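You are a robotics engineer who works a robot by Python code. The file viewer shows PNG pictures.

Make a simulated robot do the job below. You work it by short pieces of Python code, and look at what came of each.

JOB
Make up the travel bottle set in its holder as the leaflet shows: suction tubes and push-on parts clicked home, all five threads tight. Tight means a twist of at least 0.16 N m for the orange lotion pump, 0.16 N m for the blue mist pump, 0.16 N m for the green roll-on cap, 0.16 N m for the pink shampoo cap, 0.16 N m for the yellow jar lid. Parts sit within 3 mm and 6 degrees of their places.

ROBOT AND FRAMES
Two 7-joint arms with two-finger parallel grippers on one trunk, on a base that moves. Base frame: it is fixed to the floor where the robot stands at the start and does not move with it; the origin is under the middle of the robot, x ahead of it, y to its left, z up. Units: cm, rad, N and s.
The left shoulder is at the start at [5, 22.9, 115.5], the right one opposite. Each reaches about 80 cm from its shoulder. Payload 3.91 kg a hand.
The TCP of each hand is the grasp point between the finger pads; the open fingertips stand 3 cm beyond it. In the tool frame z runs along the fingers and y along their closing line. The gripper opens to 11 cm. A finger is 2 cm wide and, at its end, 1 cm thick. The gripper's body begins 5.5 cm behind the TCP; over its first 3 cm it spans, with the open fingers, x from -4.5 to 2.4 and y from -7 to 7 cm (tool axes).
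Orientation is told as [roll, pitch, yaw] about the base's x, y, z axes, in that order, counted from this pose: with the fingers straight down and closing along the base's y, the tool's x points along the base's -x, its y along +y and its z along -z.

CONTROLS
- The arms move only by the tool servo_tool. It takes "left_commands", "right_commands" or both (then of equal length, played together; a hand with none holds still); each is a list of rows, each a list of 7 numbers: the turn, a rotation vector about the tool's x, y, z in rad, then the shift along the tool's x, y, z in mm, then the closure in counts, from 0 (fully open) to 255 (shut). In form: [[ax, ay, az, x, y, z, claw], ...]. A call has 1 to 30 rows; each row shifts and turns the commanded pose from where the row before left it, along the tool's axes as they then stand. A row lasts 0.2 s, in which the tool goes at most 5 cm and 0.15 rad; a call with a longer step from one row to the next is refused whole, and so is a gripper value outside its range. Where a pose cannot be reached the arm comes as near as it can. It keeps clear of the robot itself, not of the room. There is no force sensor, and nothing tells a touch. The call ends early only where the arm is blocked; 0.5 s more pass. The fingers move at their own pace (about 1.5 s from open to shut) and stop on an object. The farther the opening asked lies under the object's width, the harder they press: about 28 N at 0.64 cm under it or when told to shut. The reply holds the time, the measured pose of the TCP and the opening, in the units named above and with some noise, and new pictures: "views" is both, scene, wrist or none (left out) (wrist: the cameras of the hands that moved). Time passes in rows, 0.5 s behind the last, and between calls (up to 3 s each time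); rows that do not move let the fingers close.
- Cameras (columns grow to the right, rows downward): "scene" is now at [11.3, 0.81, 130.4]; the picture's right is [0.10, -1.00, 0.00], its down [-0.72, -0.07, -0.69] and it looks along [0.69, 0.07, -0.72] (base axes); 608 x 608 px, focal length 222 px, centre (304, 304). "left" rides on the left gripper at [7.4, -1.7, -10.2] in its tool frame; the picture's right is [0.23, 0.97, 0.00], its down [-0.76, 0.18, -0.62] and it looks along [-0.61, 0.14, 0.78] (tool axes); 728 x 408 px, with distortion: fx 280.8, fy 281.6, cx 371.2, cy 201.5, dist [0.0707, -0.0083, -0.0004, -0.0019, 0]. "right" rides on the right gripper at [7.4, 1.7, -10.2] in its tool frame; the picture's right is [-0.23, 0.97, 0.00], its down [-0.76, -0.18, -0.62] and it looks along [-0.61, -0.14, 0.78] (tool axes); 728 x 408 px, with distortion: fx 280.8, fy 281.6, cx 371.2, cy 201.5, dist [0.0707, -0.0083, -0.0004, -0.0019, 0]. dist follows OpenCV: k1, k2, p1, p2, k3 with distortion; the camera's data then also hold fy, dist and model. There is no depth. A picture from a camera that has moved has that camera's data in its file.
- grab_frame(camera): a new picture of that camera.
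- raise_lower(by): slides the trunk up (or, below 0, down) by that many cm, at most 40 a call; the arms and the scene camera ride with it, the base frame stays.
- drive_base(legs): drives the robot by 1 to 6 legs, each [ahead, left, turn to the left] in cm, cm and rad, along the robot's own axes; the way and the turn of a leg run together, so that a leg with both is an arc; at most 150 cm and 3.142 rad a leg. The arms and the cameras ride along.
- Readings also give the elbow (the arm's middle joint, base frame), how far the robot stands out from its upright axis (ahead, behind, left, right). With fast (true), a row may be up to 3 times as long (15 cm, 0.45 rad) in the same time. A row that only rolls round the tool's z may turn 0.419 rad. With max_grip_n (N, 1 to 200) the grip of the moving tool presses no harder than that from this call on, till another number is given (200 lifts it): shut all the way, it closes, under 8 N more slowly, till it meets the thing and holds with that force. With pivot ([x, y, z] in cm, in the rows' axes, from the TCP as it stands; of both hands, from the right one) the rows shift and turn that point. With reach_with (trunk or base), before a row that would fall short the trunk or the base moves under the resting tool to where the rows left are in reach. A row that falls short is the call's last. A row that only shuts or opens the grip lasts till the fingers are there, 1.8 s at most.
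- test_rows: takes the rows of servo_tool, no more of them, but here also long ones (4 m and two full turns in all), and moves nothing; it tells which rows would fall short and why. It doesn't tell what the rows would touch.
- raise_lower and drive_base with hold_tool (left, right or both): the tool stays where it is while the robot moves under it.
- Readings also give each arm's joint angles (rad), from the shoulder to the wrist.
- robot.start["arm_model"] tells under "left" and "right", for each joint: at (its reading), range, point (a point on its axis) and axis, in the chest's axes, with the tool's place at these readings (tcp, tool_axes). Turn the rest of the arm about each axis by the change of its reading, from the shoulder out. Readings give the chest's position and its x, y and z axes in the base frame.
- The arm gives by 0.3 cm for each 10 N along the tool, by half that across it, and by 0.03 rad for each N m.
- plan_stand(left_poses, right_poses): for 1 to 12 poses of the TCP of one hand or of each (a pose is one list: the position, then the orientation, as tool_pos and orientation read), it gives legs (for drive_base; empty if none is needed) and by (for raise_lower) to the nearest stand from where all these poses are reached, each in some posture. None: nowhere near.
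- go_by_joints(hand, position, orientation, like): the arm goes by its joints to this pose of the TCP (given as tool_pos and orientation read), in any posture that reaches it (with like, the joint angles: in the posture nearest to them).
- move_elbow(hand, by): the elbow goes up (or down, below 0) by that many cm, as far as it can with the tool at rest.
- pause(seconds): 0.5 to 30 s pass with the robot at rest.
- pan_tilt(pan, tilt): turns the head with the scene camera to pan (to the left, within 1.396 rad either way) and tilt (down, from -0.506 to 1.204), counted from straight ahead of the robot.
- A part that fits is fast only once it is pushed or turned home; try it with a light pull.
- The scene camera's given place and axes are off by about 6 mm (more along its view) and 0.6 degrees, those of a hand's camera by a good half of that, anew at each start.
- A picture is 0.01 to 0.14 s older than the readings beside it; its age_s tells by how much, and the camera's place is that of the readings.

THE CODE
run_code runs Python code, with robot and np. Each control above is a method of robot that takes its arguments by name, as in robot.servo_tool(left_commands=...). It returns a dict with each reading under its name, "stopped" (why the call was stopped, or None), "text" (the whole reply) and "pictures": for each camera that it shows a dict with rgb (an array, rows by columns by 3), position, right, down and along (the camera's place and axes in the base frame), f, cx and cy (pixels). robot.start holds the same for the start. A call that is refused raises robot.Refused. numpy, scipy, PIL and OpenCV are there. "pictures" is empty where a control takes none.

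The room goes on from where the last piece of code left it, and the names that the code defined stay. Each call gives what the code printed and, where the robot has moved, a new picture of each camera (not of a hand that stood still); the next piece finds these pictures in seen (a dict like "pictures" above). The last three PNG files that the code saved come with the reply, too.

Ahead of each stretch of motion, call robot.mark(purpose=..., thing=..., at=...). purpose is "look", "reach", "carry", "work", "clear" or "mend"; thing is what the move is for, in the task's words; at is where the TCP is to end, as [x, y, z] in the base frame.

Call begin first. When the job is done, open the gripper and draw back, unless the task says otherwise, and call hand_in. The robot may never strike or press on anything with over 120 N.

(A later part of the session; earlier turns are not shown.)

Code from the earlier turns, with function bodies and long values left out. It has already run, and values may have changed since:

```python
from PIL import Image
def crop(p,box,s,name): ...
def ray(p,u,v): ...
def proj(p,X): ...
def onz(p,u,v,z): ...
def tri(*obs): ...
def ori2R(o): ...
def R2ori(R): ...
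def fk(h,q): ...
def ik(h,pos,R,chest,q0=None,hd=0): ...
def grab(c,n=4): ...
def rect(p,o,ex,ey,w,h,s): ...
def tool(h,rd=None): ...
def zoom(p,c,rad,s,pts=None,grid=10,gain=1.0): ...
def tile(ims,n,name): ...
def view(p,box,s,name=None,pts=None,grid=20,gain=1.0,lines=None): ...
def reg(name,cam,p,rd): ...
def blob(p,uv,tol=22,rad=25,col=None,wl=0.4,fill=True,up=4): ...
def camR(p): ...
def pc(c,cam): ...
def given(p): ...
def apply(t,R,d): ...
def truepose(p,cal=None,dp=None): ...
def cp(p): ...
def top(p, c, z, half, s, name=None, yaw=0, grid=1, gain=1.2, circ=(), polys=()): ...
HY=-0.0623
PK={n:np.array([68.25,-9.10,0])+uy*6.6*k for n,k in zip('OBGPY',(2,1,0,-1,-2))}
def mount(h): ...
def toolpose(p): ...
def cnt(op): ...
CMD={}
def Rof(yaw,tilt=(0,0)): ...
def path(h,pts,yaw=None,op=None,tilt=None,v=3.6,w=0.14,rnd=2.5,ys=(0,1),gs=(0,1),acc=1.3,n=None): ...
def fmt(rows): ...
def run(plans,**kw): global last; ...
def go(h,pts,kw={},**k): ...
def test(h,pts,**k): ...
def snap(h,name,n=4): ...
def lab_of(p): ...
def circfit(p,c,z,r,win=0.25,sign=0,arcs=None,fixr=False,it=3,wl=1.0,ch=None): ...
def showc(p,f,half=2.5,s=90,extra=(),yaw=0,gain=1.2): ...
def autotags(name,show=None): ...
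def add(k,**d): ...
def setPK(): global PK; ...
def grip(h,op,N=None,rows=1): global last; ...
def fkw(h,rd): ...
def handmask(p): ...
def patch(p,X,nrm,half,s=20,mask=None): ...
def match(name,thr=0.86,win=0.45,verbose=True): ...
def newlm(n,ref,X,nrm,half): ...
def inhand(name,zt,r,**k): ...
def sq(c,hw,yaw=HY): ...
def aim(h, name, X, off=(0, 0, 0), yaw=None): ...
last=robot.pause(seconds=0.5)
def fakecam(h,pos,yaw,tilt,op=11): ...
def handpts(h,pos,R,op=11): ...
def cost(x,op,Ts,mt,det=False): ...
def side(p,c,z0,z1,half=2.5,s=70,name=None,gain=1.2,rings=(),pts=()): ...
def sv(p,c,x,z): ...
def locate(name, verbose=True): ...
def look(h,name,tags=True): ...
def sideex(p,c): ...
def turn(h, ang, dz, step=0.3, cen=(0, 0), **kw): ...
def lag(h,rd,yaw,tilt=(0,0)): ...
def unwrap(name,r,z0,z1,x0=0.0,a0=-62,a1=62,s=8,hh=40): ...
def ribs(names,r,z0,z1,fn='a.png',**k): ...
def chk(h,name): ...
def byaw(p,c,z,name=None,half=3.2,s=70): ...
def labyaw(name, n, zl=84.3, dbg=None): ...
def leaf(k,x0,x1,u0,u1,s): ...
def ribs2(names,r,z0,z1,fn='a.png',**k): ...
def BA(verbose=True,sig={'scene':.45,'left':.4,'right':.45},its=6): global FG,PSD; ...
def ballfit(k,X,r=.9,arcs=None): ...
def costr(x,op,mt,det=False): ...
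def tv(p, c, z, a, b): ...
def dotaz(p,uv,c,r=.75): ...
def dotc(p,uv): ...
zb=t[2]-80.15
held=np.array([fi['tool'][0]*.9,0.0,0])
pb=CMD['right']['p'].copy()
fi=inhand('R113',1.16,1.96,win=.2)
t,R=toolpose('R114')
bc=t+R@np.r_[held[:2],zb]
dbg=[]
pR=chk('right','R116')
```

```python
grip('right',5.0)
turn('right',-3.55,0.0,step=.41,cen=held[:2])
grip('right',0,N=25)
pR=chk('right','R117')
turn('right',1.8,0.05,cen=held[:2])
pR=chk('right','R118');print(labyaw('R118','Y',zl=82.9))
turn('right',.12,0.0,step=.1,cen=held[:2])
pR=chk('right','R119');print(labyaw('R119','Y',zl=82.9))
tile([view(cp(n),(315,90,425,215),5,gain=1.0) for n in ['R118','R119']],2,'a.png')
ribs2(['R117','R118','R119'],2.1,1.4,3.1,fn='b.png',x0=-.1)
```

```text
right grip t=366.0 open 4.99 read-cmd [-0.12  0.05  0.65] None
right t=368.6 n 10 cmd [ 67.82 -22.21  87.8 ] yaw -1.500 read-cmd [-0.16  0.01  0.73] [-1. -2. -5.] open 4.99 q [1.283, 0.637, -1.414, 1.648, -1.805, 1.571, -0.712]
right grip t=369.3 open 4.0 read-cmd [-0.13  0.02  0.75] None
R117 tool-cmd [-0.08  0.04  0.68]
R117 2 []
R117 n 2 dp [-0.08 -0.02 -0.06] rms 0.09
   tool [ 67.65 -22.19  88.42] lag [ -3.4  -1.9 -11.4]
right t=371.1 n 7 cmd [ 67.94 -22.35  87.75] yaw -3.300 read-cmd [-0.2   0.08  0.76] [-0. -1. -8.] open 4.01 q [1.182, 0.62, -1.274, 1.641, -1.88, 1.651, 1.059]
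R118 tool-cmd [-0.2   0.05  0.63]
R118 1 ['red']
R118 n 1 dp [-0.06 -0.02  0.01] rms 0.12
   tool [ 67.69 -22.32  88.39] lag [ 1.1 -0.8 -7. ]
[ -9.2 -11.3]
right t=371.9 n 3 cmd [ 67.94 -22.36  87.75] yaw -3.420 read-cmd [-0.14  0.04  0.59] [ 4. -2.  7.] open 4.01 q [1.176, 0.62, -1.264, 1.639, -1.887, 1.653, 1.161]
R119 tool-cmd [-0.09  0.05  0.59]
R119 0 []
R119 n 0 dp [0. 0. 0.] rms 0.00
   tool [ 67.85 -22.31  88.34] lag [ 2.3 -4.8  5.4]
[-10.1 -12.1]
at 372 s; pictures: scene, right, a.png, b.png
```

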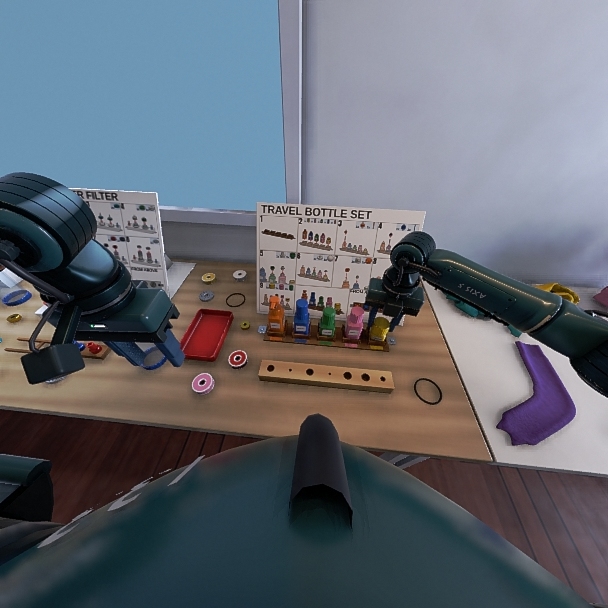

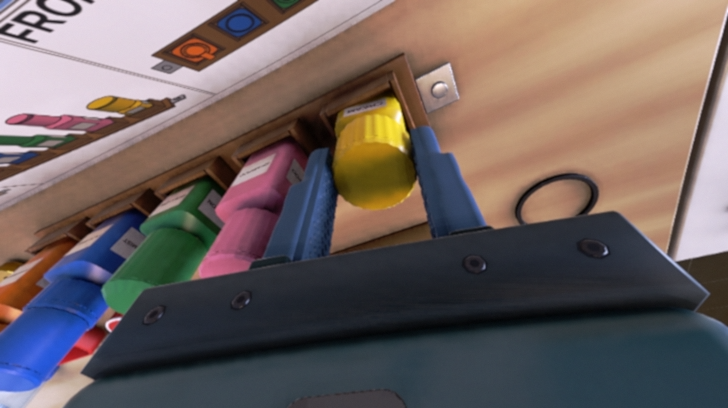

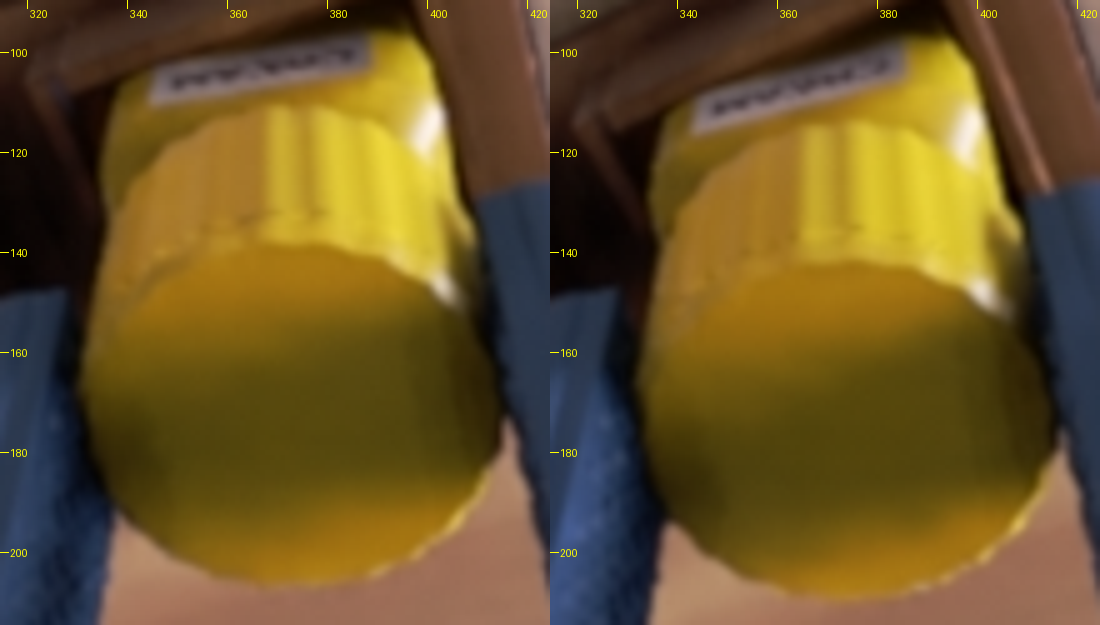

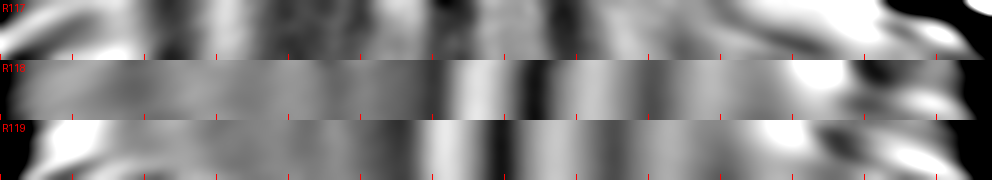

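```python
turn('right',.12,0.0,step=.1,cen=held[:2])
pR=chk('right','R120');print(labyaw('R120','Y',zl=82.9))
tile([view(cp(n),(315,90,425,215),5,gain=1.0) for n in ['R119','R120']],2,'a.png')
ribs2(['R118','R119','R120'],2.1,1.4,3.1,fn='b.png',x0=-.1)
```

```text
right t=372.6 n 3 cmd [ 67.94 -22.38  87.75] yaw -3.540 read-cmd [-0.24  0.1   0.65] [ 2. -3. 10.] open 4.05 q [1.168, 0.62, -1.255, 1.646, -1.89, 1.66, 1.279]
R120 tool-cmd [-0.23  0.07  0.64]
R120 0 []
R120 n 0 dp [0. 0. 0.] rms 0.00
   tool [ 67.71 -22.31  88.39] lag [ 3.2 -2.2 10.9]
[-10.4 -12. ]
at 373 s; pictures: scene, right, a.png, b.png
```

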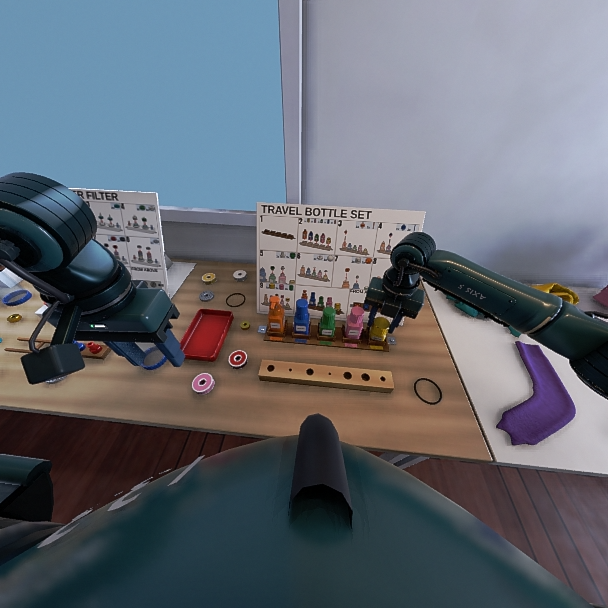

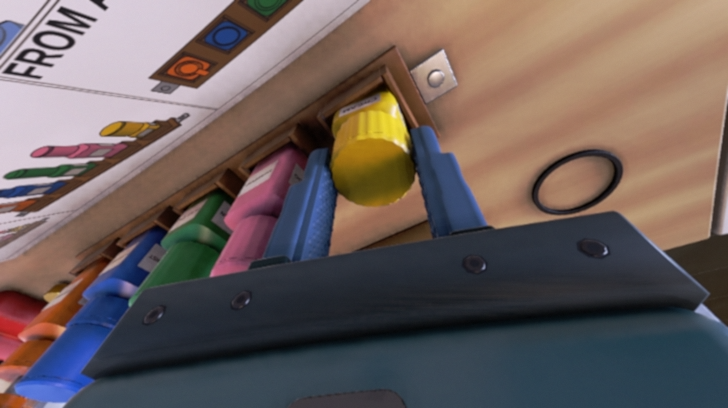

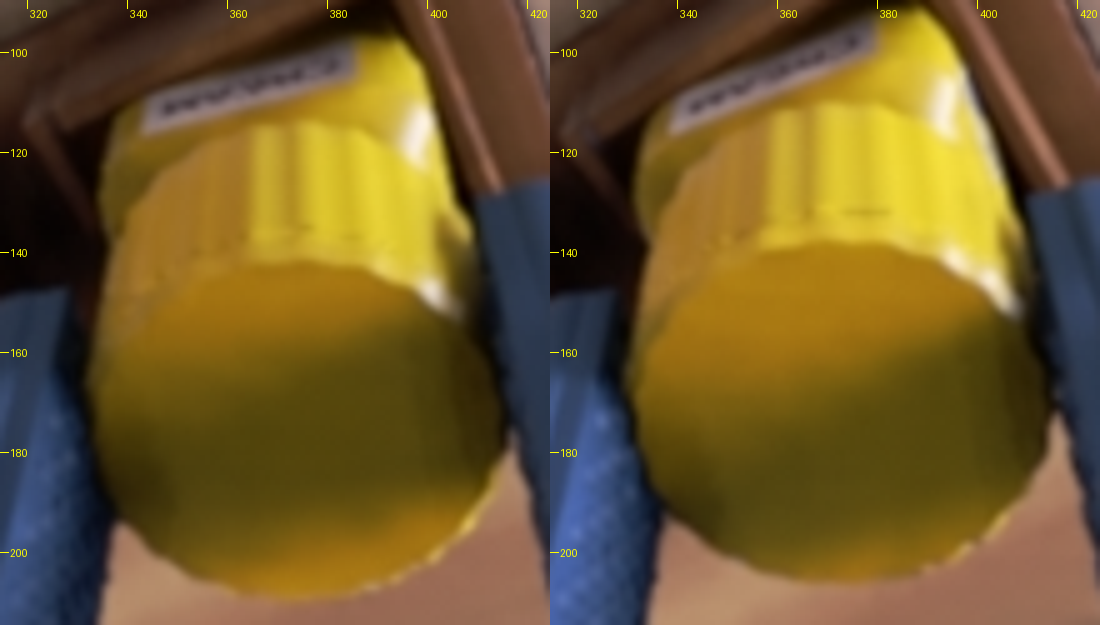

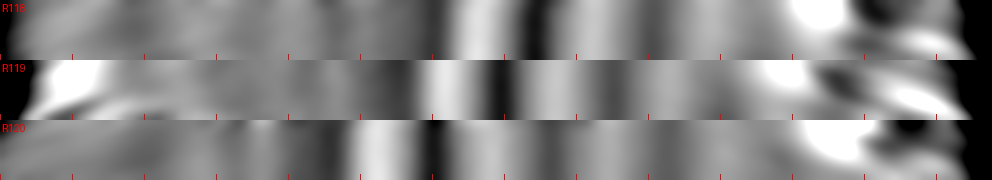

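```python
turn('right',-.205,0.0,step=.1,cen=held[:2])
pR=chk('right','R121');dbg=[];print(labyaw('R121','Y',zl=82.9,dbg=dbg),labyaw('R121','P',zl=84.3,dbg=dbg))
tile(dbg,2,'a.png')
```

```text
right t=373.7 n 4 cmd [ 67.94 -22.35  87.75] yaw -3.335 read-cmd [-0.17 -0.03  0.74] [  3.   4. -10.] open 4.04 q [1.18, 0.618, -1.269, 1.635, -1.876, 1.655, 1.093]
R121 tool-cmd [-0.13 -0.02  0.63]
R121 0 []
R121 n 0 dp [0. 0. 0.] rms 0.00
   tool [ 67.82 -22.37  88.38] lag [  3.8   5.2 -11. ]
[ 0.3 -0.1] [ -9.3 -41. ]
at 374 s; pictures: scene, right, a.png
```

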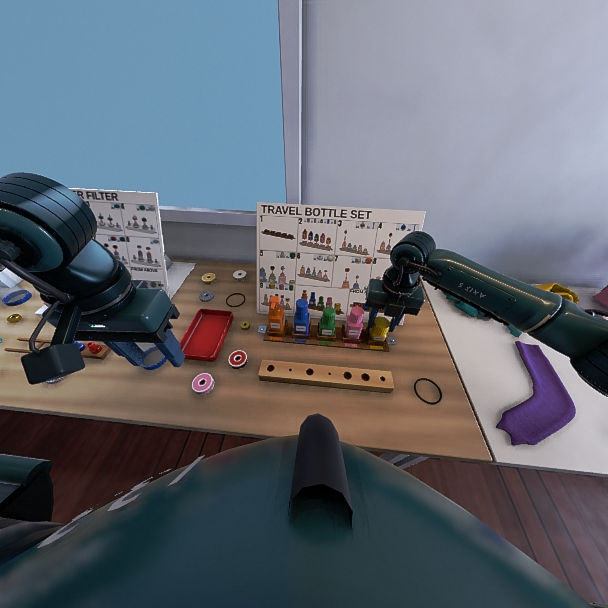

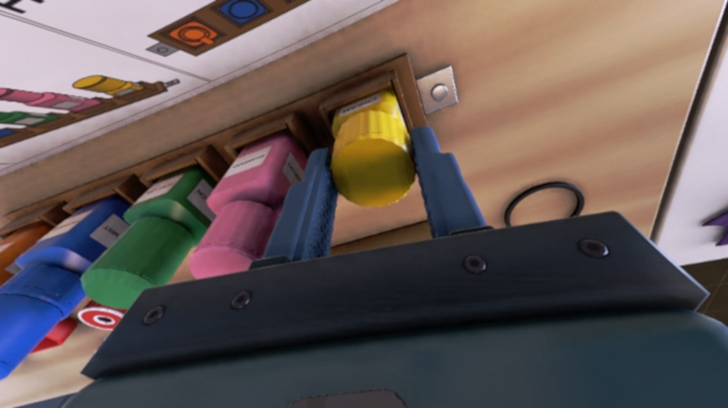

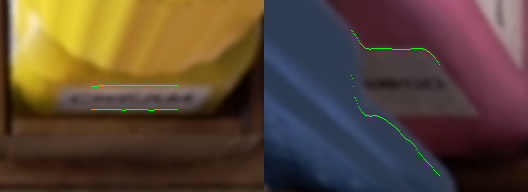

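```python
c0=CMD['right']['p'].copy()
robot.mark(purpose='clear',thing='yellow jar lid',at=[58.,-27.,103.])
grip('right',5.6)
go('right',[[c0[0],c0[1],97.5],[58,-27,103]])
pL=look('left','L86')
dbg=[]
for n,z in [('O',84.3),('B',84.3),('G',83.3),('P',84.3)]:
    try: print(n,labyaw('L86',n,zl=z,dbg=dbg))
    except Exception as e: print(n,e)
tile(dbg,4,'b.png')
fr=[robot.grab_frame(camera='scene')['pictures']['scene'] for _ in range(4)];ps=dict(fr[-1]);ps['rgb']=np.mean([f['rgb'] for f in fr],0).astype(np.uint8)
view(ps,(245,265,415,365),7,grid=0).save('a.png')
view(pL,(0,110,300,260),4,grid=0,gain=1.3).save('c.png')
```

```text
right grip t=374.3 open 5.63 read-cmd [-0.18 -0.04  0.73] None
right t=376.4 n 8 cmd [ 58. -27. 103.] yaw -3.335 read-cmd [-0.15  0.07  0.72] [  2.  -1. -11.] open 5.63 q [1.553, 0.941, -1.286, 2.07, -1.449, 1.81, 1.278]
L86 tool-cmd [ 1.11 -1.47  0.05]
L86 [('tagP', [-0.6, -0.1]), ('tagG', [-0.3, 0.1]), ('tagO', [-0.5, 0.2])]
L86 1 ['pink']
L86 n 4 dp [-0.02  0.02 -0.02] rms 0.13
O [-0.   1.7]
B [ 8.3 13.9]
G [22.6  5.8]
P [-22.1  22.4]
at 376 s; pictures: scene, right, b.png, a.png, c.png
```

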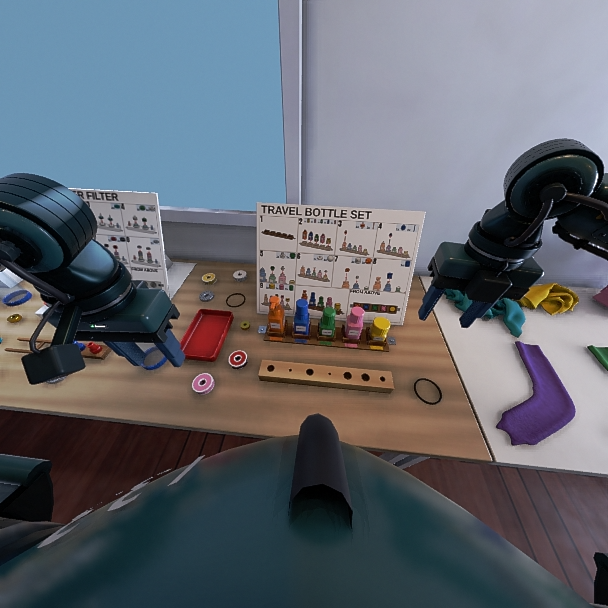

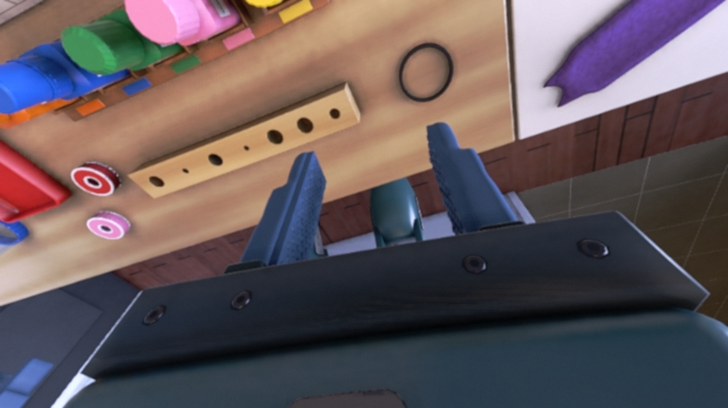

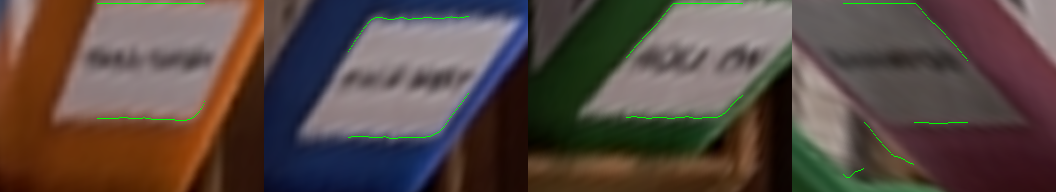

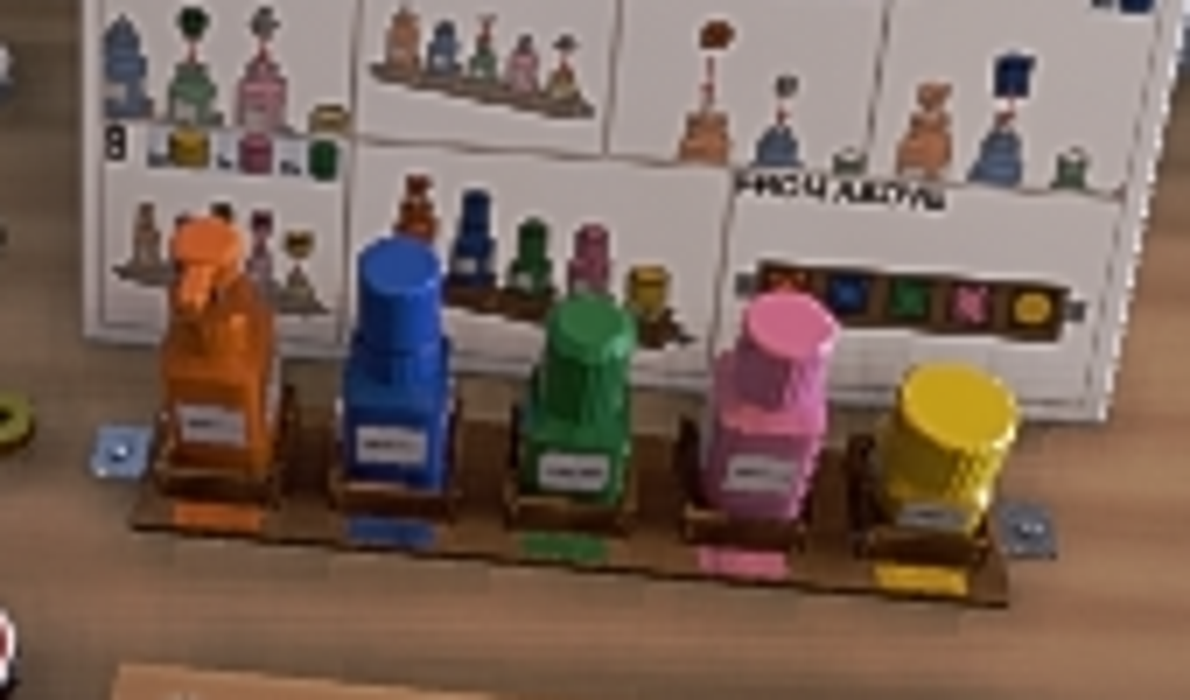

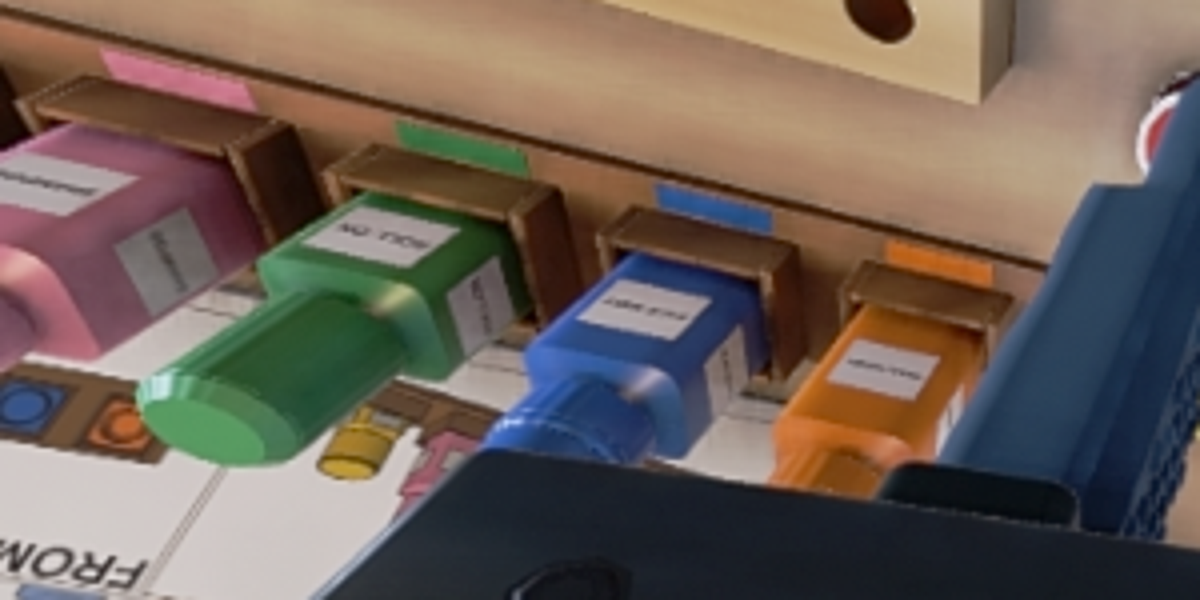

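```python
ims=[]
for n in ['L57','L51']:
    ims.append(top(cp(n),PK['O'][:2]+np.array([-.6,0]),92.6,3.2,70,yaw=HY))
ims.append(top(ps,np.array([68.42,-9.06]),90.2,17,13,yaw=HY))
tile(ims,3,'a.png')
p=cp('L57');ff=circfit(p,PK['O'],92.7,1.1,win=.3);print('O',ff['c'],round(ff['r'],2),PK['O'])
ff=circfit(cp('L86'),PK['G'],90.15,1.17,win=.3);print('G',ff['c'],round(ff['r'],2),PK['G'])
ff=circfit(cp('L84'),PK['B'],92.0,1.35,win=.3);print('B',ff['c'],round(ff['r'],2),PK['B'])
for k,z,r in [('P',90.9,1.43),('Y',87.2,1.96)]:
    ff=circfit(ps,PK[k],z,r,win=.4);print(k,ff['c'],round(ff['r'],2),PK[k])
view(cp('L54'),(30,130,230,210),6,grid=0).transpose(Image.ROTATE_180).save('b.png')
print(last['left_opening'],last['right_opening'],last['left_tool_pos'],last['right_tool_pos'])
```

```text
O [69.19  4.01 92.7 ] 1.17 [69.34  4.07 80.68]
G [68.59 -9.23 90.15] 1.16 [68.52 -9.1  80.68]
B [68.96 -2.29 92.  ] 1.57 [68.93 -2.52 80.68]
P [ 68.08 -15.54  90.9 ] 1.89 [ 68.11 -15.69  80.68]
Y [ 67.69 -21.93  87.2 ] 2.46 [ 67.7  -22.28  80.68]
5.02 5.63 [49.03, 18.48, 102.05] [57.85, -26.93, 103.72]
at 376 s; pictures: a.png, b.png
```

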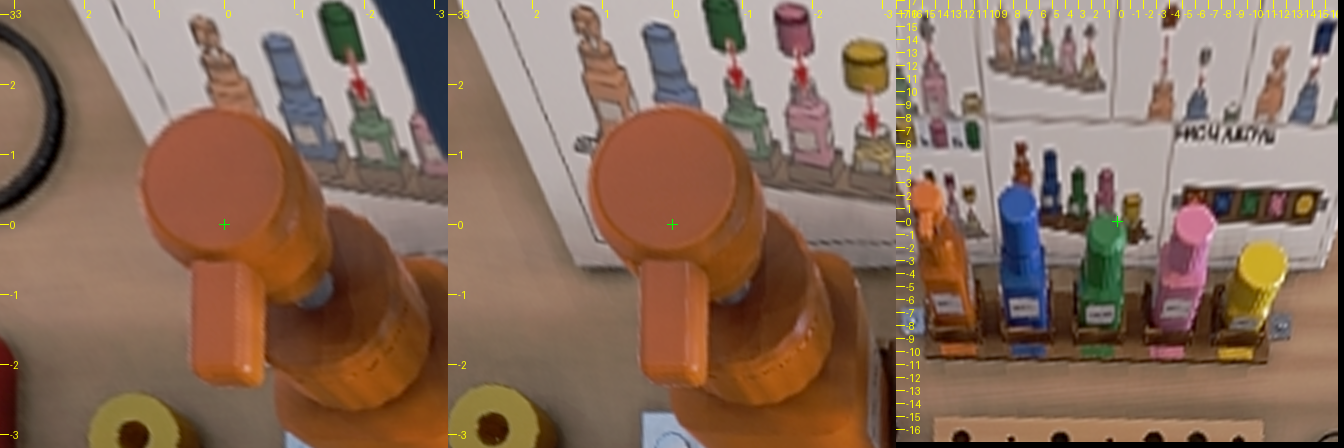

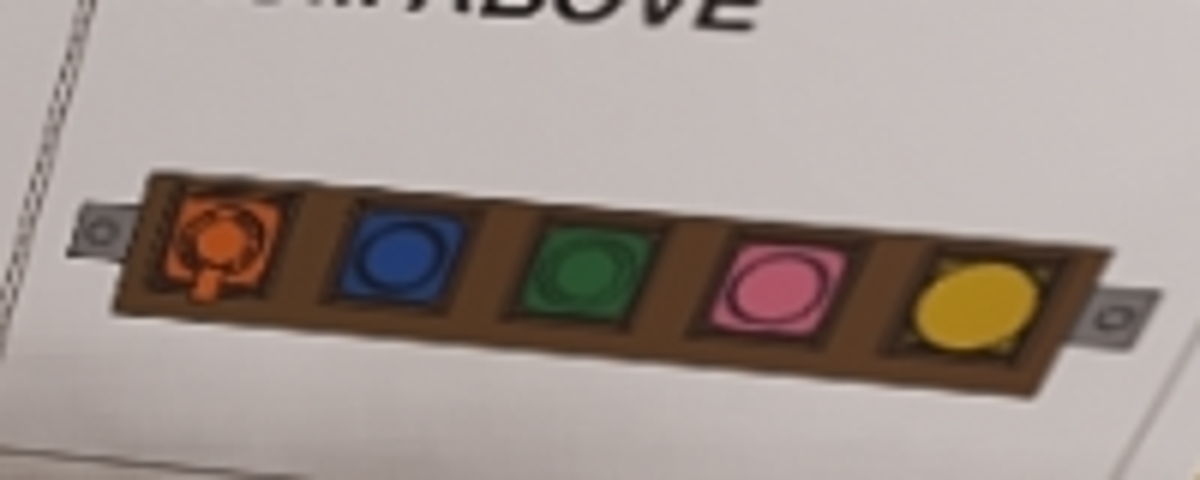

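Request:
hand_in()

```text
Handed in.
```

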